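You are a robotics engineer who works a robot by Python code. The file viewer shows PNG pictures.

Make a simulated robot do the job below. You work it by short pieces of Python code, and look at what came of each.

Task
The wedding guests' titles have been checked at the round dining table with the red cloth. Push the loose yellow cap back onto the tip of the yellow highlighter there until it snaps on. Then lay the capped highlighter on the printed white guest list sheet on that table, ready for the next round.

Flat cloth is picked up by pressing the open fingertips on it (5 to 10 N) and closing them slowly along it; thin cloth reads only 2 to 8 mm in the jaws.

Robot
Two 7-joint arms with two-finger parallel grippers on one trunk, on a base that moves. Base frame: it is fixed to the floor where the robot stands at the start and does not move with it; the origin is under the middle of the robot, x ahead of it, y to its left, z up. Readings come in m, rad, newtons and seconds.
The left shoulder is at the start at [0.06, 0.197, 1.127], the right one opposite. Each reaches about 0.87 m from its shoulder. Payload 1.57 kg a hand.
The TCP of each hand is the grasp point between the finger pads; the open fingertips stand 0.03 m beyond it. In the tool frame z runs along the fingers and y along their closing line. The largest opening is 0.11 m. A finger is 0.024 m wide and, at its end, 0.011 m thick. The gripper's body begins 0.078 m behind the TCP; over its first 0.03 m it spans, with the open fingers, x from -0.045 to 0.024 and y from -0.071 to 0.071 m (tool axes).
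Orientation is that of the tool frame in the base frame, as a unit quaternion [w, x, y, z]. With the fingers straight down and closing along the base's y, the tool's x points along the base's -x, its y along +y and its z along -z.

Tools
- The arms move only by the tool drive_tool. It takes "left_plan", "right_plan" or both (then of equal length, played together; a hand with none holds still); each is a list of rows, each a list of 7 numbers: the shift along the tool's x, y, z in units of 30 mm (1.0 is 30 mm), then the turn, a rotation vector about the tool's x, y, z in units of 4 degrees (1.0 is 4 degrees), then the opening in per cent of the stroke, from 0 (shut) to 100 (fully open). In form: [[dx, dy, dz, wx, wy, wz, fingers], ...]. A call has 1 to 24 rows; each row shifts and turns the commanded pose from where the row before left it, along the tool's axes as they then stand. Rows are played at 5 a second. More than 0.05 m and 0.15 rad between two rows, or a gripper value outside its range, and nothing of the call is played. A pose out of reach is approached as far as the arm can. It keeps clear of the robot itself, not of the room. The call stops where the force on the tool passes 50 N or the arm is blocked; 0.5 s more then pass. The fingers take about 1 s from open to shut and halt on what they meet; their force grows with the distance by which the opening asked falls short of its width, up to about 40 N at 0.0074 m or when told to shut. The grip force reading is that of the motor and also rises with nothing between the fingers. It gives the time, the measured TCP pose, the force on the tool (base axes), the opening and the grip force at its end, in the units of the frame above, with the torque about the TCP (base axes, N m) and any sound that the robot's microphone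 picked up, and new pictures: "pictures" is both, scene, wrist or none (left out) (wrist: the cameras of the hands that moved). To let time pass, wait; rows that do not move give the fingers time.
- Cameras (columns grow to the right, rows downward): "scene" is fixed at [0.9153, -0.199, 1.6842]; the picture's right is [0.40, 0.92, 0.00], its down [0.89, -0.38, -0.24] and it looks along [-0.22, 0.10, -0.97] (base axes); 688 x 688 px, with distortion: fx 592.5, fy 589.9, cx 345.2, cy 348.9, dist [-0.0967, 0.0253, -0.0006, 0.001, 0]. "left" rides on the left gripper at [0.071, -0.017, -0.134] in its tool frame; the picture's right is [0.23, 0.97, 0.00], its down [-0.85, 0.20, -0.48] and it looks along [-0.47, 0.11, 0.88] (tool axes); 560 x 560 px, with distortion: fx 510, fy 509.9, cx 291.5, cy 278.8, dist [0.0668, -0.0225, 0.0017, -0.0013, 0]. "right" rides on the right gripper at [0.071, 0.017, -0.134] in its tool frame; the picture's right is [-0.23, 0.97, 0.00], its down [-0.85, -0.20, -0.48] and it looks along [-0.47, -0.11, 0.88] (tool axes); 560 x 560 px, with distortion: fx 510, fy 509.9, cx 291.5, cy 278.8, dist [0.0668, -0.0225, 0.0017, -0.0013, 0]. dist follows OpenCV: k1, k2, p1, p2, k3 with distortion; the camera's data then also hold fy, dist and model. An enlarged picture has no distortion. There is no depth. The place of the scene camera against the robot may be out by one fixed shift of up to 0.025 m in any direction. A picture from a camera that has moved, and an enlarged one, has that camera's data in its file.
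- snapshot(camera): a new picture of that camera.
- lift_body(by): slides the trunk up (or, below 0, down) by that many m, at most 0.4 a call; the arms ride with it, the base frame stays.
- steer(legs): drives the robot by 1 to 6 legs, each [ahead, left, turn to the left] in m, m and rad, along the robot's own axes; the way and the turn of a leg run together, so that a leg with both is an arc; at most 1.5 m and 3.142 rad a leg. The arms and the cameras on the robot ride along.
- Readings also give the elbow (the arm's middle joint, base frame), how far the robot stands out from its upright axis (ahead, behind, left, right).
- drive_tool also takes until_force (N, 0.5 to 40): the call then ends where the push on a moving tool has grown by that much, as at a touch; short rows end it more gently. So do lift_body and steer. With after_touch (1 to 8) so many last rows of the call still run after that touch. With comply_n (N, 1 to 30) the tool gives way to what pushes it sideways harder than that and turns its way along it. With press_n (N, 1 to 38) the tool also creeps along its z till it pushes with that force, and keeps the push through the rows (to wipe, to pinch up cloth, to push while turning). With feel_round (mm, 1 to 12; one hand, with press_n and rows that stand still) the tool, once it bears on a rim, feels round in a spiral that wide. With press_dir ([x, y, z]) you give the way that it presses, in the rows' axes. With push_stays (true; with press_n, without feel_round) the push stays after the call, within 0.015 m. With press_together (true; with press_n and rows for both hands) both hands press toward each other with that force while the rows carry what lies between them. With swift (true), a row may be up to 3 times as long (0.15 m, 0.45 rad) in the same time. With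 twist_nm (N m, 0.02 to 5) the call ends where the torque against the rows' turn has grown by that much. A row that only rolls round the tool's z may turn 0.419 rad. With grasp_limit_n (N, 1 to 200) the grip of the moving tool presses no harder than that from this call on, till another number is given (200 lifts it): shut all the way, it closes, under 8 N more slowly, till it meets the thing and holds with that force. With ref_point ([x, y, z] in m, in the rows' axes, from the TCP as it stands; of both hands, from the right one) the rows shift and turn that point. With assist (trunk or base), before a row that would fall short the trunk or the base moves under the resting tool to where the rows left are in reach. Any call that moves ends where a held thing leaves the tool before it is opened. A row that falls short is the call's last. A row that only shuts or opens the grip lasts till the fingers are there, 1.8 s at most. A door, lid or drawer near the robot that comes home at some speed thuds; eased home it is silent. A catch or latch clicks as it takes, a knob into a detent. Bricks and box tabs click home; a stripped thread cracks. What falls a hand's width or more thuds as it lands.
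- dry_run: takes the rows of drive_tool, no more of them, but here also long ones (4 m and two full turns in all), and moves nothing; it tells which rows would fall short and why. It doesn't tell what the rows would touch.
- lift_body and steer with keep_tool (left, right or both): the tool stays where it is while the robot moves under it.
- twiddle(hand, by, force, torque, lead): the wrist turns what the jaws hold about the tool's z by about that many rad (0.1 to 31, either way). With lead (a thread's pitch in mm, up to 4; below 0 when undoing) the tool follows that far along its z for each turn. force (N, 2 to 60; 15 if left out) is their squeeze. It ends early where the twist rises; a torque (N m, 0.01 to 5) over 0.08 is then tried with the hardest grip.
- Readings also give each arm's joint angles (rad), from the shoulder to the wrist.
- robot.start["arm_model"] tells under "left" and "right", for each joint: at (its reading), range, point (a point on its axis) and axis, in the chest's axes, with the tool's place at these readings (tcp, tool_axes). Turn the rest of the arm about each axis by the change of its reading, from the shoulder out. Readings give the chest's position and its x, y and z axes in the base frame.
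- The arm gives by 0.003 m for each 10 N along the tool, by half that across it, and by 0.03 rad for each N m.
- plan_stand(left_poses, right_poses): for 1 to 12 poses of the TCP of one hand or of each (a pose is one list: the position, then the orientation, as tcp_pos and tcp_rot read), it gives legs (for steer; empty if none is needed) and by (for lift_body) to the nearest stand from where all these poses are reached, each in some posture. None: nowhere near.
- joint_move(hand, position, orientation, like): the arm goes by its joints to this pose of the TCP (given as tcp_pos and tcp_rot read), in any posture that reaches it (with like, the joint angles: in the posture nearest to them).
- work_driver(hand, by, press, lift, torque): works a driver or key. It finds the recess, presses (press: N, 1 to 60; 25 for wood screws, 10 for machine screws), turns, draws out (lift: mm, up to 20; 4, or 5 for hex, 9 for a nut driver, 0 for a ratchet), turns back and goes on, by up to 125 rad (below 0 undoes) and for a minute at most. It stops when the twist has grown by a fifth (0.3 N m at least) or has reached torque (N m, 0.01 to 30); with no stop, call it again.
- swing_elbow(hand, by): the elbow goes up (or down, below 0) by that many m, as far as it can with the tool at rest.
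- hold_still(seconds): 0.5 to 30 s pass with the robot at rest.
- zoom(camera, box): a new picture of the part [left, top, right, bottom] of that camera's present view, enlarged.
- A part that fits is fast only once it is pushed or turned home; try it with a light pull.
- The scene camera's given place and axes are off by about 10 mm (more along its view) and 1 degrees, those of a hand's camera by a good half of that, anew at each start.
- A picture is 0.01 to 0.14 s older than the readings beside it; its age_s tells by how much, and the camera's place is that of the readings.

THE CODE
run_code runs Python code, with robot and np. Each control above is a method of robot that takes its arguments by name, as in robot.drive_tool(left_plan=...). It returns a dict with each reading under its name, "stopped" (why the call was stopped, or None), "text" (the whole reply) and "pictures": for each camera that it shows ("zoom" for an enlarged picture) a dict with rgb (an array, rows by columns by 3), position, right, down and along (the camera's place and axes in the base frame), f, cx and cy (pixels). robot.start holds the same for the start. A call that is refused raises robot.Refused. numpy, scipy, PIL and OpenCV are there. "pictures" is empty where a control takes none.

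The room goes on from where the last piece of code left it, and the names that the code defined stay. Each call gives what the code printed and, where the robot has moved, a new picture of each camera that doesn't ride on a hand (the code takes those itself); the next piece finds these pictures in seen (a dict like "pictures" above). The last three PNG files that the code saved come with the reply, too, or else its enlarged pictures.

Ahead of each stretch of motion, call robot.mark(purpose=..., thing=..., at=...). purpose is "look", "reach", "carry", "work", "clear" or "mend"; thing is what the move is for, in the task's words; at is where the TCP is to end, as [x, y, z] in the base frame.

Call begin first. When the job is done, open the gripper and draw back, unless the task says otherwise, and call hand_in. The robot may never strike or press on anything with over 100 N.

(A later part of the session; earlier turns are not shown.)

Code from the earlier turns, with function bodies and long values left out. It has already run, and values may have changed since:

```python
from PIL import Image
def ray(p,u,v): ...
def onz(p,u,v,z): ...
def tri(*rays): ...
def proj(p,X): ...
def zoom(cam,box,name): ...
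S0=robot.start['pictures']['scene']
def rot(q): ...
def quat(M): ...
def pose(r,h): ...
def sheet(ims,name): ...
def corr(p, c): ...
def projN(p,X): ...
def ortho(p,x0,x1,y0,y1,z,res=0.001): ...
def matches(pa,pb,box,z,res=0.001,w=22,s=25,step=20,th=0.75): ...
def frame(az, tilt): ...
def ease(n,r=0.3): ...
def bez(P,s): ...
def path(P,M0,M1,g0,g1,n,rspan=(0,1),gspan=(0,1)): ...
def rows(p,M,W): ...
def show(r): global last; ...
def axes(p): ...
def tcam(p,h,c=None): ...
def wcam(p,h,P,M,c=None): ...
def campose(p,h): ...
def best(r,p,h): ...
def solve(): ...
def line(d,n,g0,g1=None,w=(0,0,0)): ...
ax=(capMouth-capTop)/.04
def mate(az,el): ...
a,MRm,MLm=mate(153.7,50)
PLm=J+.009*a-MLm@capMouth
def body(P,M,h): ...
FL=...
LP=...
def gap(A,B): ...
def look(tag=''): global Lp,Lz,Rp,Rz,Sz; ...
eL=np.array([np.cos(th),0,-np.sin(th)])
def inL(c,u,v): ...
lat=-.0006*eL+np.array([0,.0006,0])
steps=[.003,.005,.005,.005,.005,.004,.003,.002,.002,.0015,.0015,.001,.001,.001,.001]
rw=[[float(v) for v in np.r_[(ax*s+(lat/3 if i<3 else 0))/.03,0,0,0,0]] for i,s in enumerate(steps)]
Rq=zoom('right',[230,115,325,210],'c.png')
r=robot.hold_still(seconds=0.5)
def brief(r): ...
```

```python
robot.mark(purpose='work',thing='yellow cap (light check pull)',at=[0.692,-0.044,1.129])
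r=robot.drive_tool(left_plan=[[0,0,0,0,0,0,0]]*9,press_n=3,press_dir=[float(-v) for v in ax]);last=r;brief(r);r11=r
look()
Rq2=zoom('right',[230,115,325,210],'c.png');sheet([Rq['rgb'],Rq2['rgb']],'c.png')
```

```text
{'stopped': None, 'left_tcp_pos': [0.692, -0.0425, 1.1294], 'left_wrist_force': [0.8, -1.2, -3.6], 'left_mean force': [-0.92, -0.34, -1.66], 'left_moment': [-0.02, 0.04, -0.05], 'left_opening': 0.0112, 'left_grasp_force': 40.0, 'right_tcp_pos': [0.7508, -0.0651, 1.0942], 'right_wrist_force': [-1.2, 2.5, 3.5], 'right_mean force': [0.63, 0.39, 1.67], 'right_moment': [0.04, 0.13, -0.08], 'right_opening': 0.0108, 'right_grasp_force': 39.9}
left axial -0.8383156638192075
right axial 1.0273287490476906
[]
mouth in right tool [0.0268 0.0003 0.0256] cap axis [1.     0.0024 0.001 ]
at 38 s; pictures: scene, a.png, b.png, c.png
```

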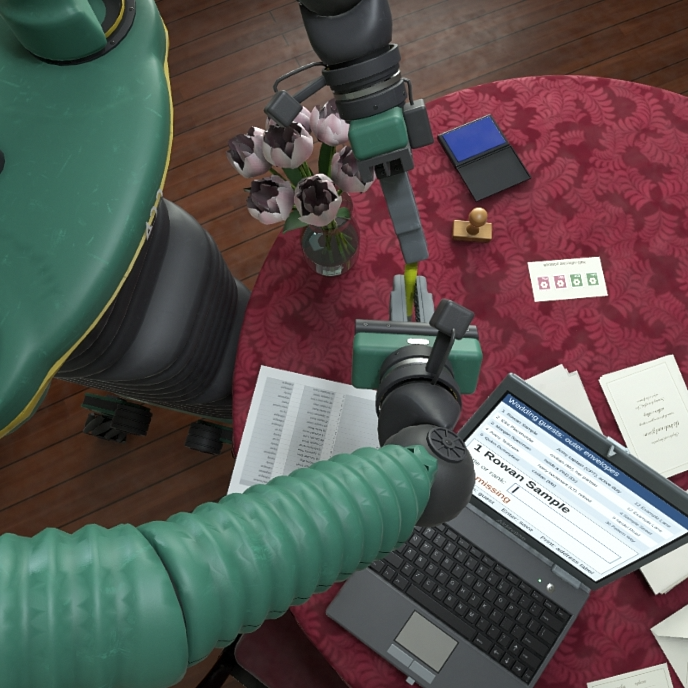

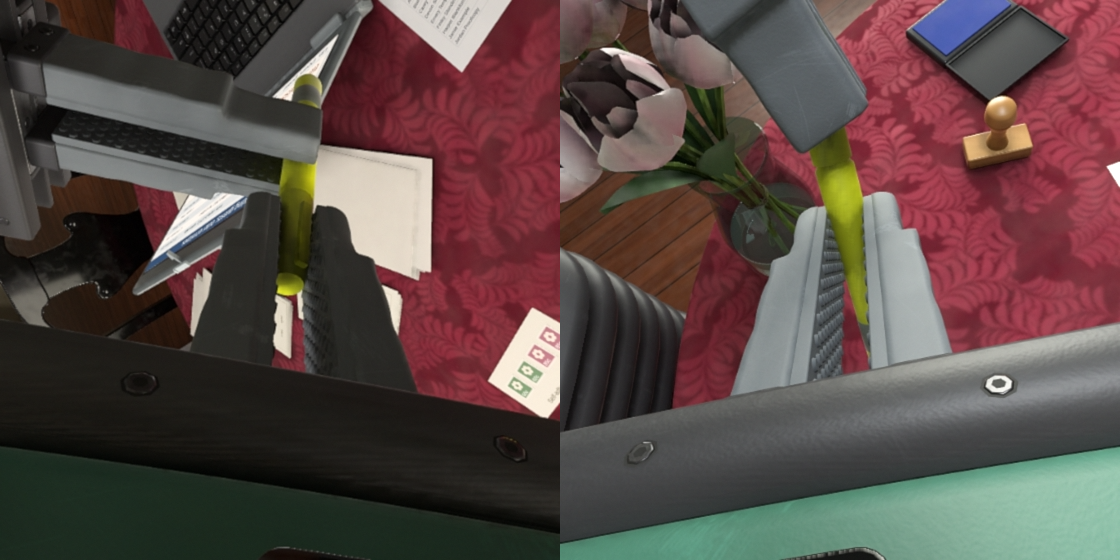

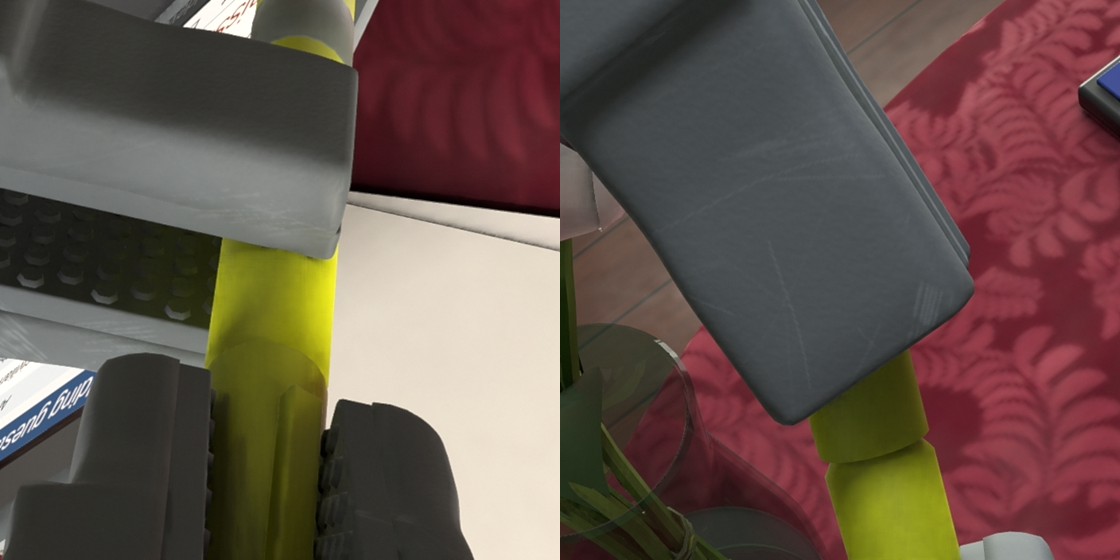

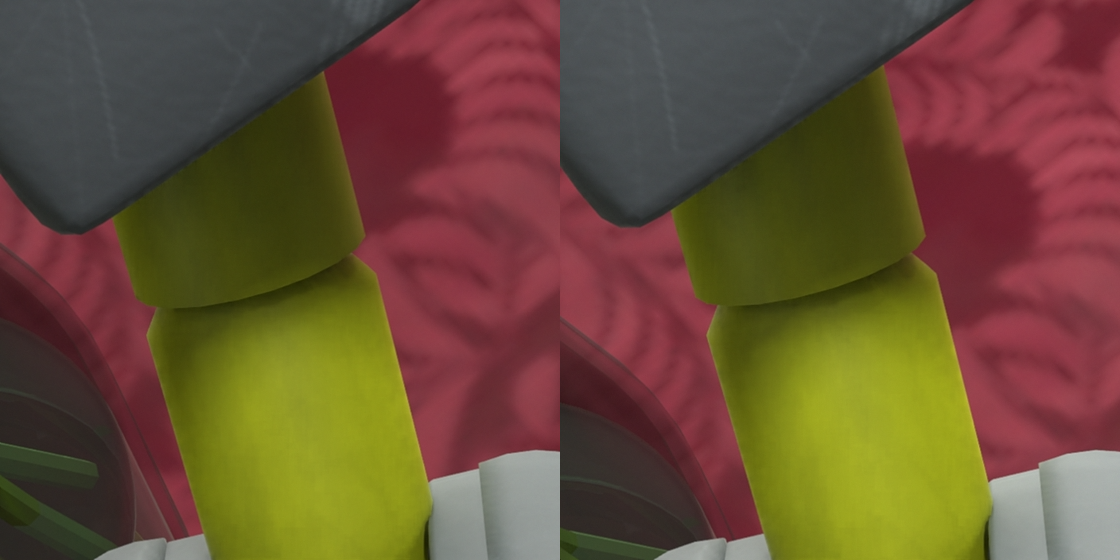

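```python
pL,ML=best(last,Lp,'left')
robot.mark(purpose='clear',thing='yellow cap',at=[float(v) for v in pL+.11*a])
rw=[[0,0,0,0,0,0,22],[0,0,0,0,0,0,36],[0,0,0,0,0,0,45]]+line(-.11*ax,7,45,70)
r=robot.drive_tool(left_plan=rw);last=r;brief(r)
Rp=robot.snapshot(camera='right')['pictures']['right'];Rz=zoom('right',[145,5,385,245],'a.png')
pR,MR=best(r,Rp,'right')
MRs=frame(150,0);PRs=np.array([.830,-.197,.7922]);preS=PRs+[0,0,.012]
WR=path([pR,preS+[0,0,.16],preS],MR,MRs,0,0,15,rspan=(0,.85))
B=body(*pose(r,'left'),'left')
for p,M,_ in WR:
    A=body(p,M,'right')+[(p+M@[x,0,.0254],.008) for x in(-.06,.068)];print(p,'%.3f %.3f %.3f'%(gap(A,B),gap(A,FL),gap(A,LP)))
rR=rows(pR,MR,WR);print(robot.dry_run(right_plan=rR)['text'])
```

```text
{'stopped': None, 'left_tcp_pos': [0.6281, -0.0123, 1.215], 'left_wrist_force': [0.0, 0.5, 0.2], 'left_moment': [0.02, -0.02, 0.0], 'left_opening': 0.0753, 'left_grasp_force': 0.0, 'right_tcp_pos': [0.7512, -0.0649, 1.0923], 'right_wrist_force': [-0.7, -0.1, -0.4], 'right_moment': [-0.01, -0.01, 0.01], 'right_opening': 0.0108, 'right_grasp_force': 40.7}
left axial 0.2956092244592172
right axial 0.06847741437713728
[]
[ 0.7535 -0.0686  1.0887] 0.071 0.106 0.119
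[ 0.759  -0.0779  1.0793] 0.085 0.101 0.121
[ 0.7673 -0.0918  1.0644] 0.108 0.095 0.124
[ 0.777  -0.1081  1.0453] 0.138 0.094 0.128
[ 0.7868 -0.1245  1.0239] 0.144 0.100 0.131
[ 0.7958 -0.1397  1.0013] 0.151 0.112 0.132
[ 0.804  -0.1535  0.9775] 0.160 0.130 0.132
[ 0.8113 -0.1657  0.9526] 0.171 0.153 0.130
[ 0.8175 -0.1761  0.9266] 0.184 0.148 0.126
[ 0.8226 -0.1845  0.8997] 0.200 0.142 0.120
[ 0.8263 -0.1908  0.872 ] 0.218 0.139 0.112
[ 0.8287 -0.1948  0.8454] 0.220 0.143 0.104
[ 0.8297 -0.1965  0.8235] 0.231 0.153 0.097
[ 0.83   -0.197   0.8092] 0.238 0.160 0.092
[ 0.83   -0.197   0.8042] 0.241 0.162 0.091
every row is in reach
at 41 s; pictures: scene, a.png
```

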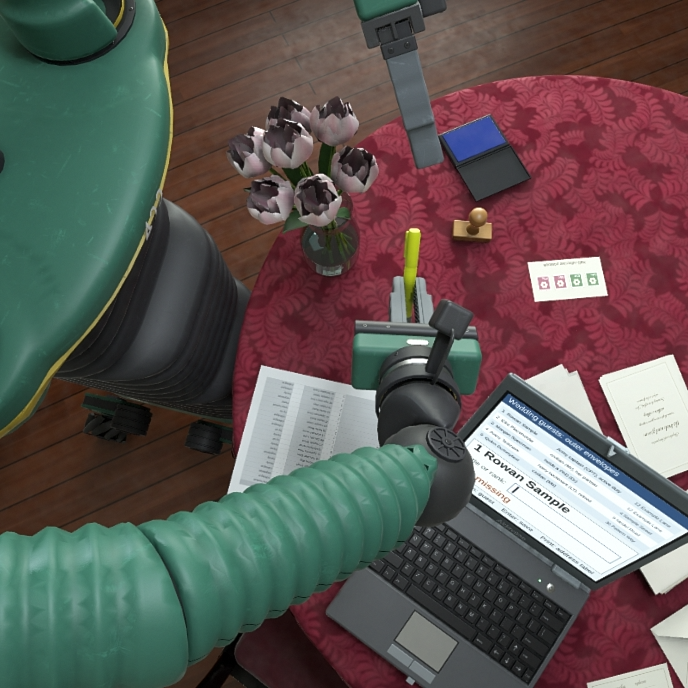

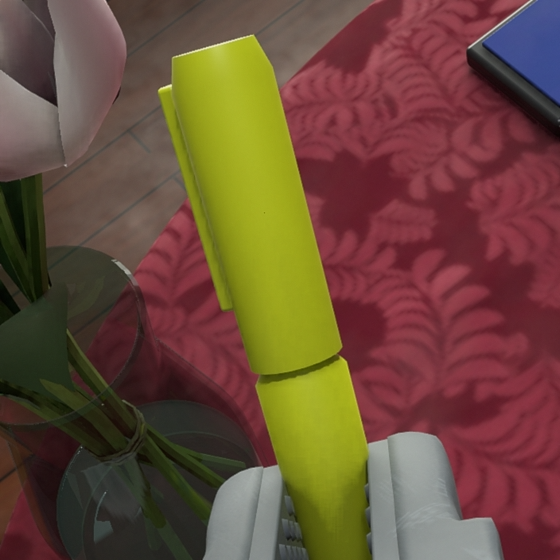

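```python
robot.mark(purpose='carry',thing='capped highlighter to the guest list sheet',at=[float(v) for v in PRs])
r=robot.drive_tool(right_plan=rR);brief(r)
assert r['stopped'] is None
r=robot.drive_tool(right_plan=[[0,0,s/.03,0,0,0,0] for s in(.004,.003,.002,.0015,.0015,.001,.001,.001,.001)],until_force=2);show(r);r12=r
Rp=robot.snapshot(camera='right')['pictures']['right'];Image.fromarray(Rp['rgb']).save('a.png')
```

```text
{'stopped': None, 'left_tcp_pos': [0.6277, -0.0118, 1.2149], 'left_wrist_force': [-0.3, -0.1, -0.1], 'left_moment': [-0.03, 0.01, 0.02], 'left_opening': 0.0753, 'left_grasp_force': 0.1, 'right_tcp_pos': [0.8285, -0.1991, 0.8048], 'right_wrist_force': [0.5, 0.1, -0.5], 'right_moment': [0.04, -0.02, 0.0], 'right_opening': 0.0108, 'right_grasp_force': 39.9}
left axial 0.0677905994317948
right axial -0.6426673392436996
[]
time_s: 47.0
left_tcp_pos: [0.6276, -0.012, 1.2149]
left_tcp_rot: [0.319, -0.539, 0.754, -0.199]
left_wrist_force: [-0.5, -0.3, -0.6]
left_moment: [0.01, 0.01, 0.0]
left_opening: 0.0753
left_grasp_force: 0.1
left_joint angles: [0.99, 0.052, 0.85, 2.328, 1.14, 0.667, -0.742]
left_elbow: [0.3376, -0.2364, 1.5873]
right_tcp_pos: [0.8289, -0.1994, 0.7916]
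right_tcp_rot: [-0.002, 0.258, 0.966, -0.003]
right_wrist_force: [0.2, -1.2, 2.1]
right_moment: [0.01, 0.04, 0.02]
right_opening: 0.0108
right_grasp_force: 39.8
right_joint angles: [-0.098, 1.248, 0.002, 1.817, -0.003, 0.08, 1.562]
right_elbow: [0.7986, -0.2508, 1.3414]
right joints allow a turn about the tool's z of: [2.618, -5.76]
trunk travel left (down, up): [-0.772, 0.218]
robot x, y, heading: [0.4506, -0.4481, 0.938]
stands out: [0.486, 0.321, 0.301, 0.298]
chest position: [0.4494, -0.445, 1.2766]
chest axes: [[0.5908, 0.8068, -0.002], [-0.8068, 0.5909, -0.0003], [0.0009, 0.0017, 1.0]]
stopped in row 9 (right hand): the force on the tool changed by as much as was asked; the commanded pose now lies on the row's line, as far along as the tool got
at 47 s; pictures: scene, a.png
```

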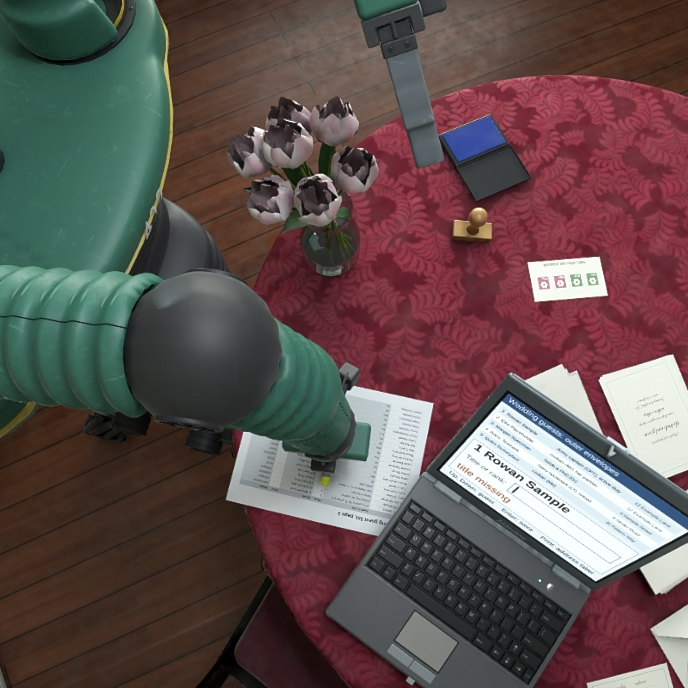

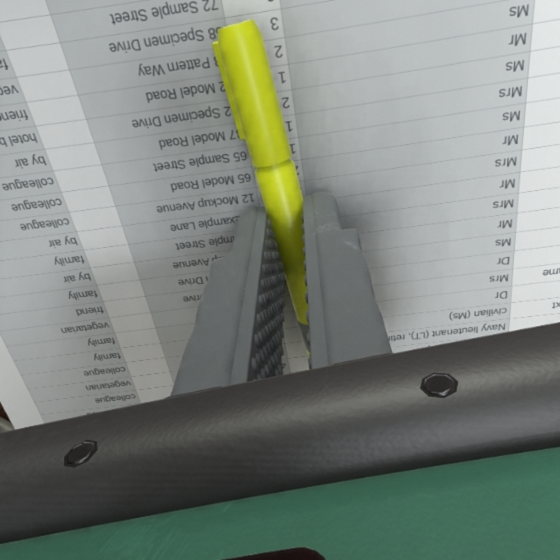

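```python
robot.mark(purpose='clear',thing='capped highlighter',at=[0.829,-0.199,0.97])
rw=[[0,0,0,0,0,0,11],[0,0,0,0,0,0,18],[0,0,0,0,0,0,26],[0,0,0,0,0,0,34]]+line([0,0,-.18],9,36,80)
r=robot.drive_tool(right_plan=rw);show(r);r13=r
Rp=robot.snapshot(camera='right')['pictures']['right'];Lp=robot.snapshot(camera='left')['pictures']['left'];sheet([Lp['rgb'],Rp['rgb']],'a.png')
u=projN(wcam(Rp,'right',*best(r,Rp,'right')),[.826,-.198,.767])[0].astype(int);print(u)
t=max(0,int(u[1]-115))
Rz=zoom('right',[int(u[0]-115),t,int(u[0]+115),t+230],'b.png')
S9=robot.snapshot(camera='scene')['pictures']['scene']
Image.fromarray(np.clip(np.abs(S9['rgb'].astype(int)-S0['rgb'])*2,0,255).astype(np.uint8)).save('c.png')
```

```text
time_s: 50.6
left_tcp_pos: [0.6278, -0.0119, 1.2147]
left_tcp_rot: [0.319, -0.539, 0.754, -0.199]
left_wrist_force: [-1.0, -0.2, 0.3]
left_moment: [-0.02, -0.01, 0.01]
left_opening: 0.0753
left_grasp_force: 0.1
left_joint angles: [0.99, 0.052, 0.852, 2.328, 1.138, 0.667, -0.742]
left_elbow: [0.3376, -0.2364, 1.5873]
right_tcp_pos: [0.8289, -0.1982, 0.9704]
right_tcp_rot: [0.001, 0.259, 0.966, -0.004]
right_wrist_force: [0.4, 0.1, -0.2]
right_moment: [-0.01, 0.02, 0.02]
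right_opening: 0.0867
right_grasp_force: 0.0
right_joint angles: [-0.126, 0.691, -0.024, 2.1, 0.035, 0.356, 1.536]
right_elbow: [0.7554, -0.3159, 1.492]
right joints allow a turn about the tool's z of: [2.094, -5.585]
trunk travel left (down, up): [-0.772, 0.218]
robot x, y, heading: [0.4506, -0.4481, 0.938]
stands out: [0.486, 0.321, 0.301, 0.298]
chest position: [0.4493, -0.4451, 1.2766]
chest axes: [[0.5908, 0.8068, -0.0018], [-0.8068, 0.5908, -0.0003], [0.0009, 0.0017, 1.0]]
[289 119]
at 51 s; pictures: scene, a.png, b.png, c.png
```

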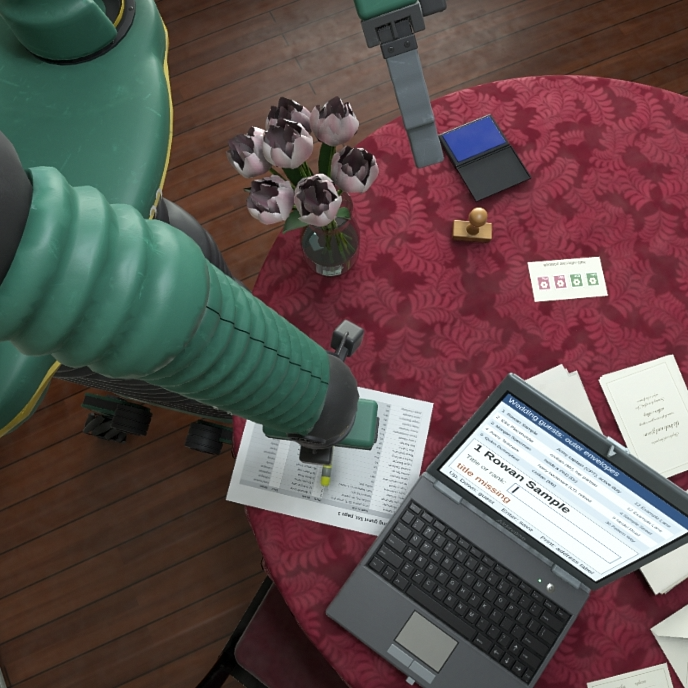

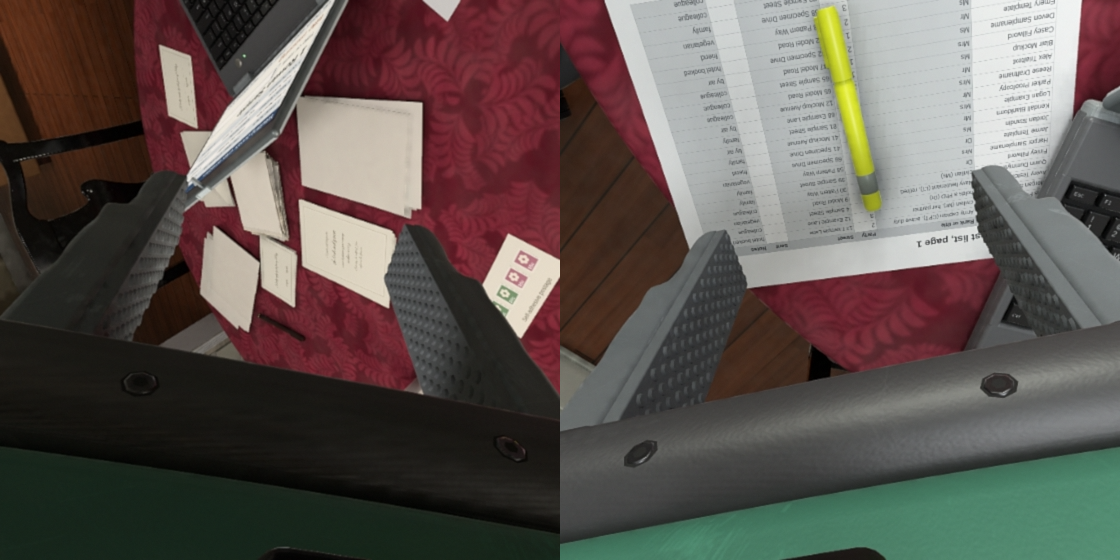

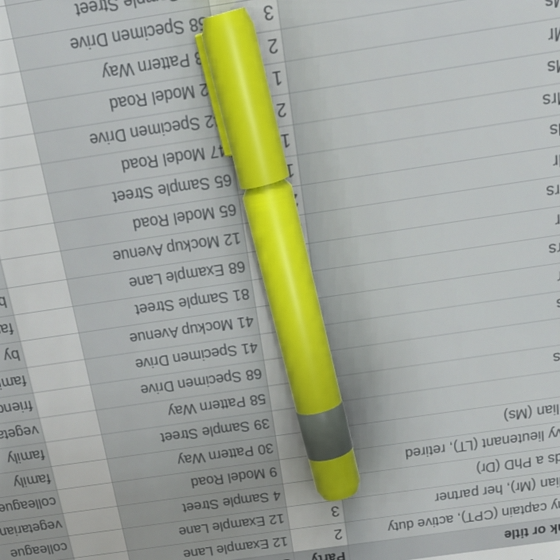

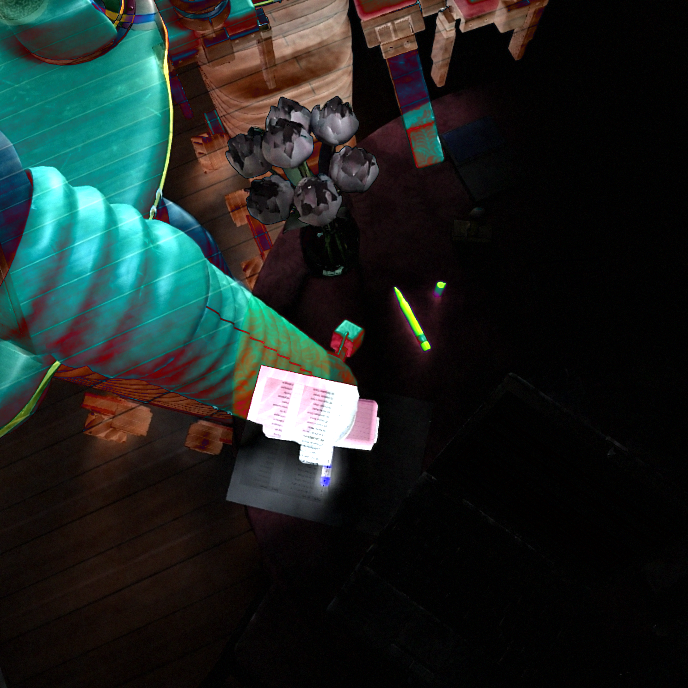

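Request:
hand_in()

```text
Handed in.
```

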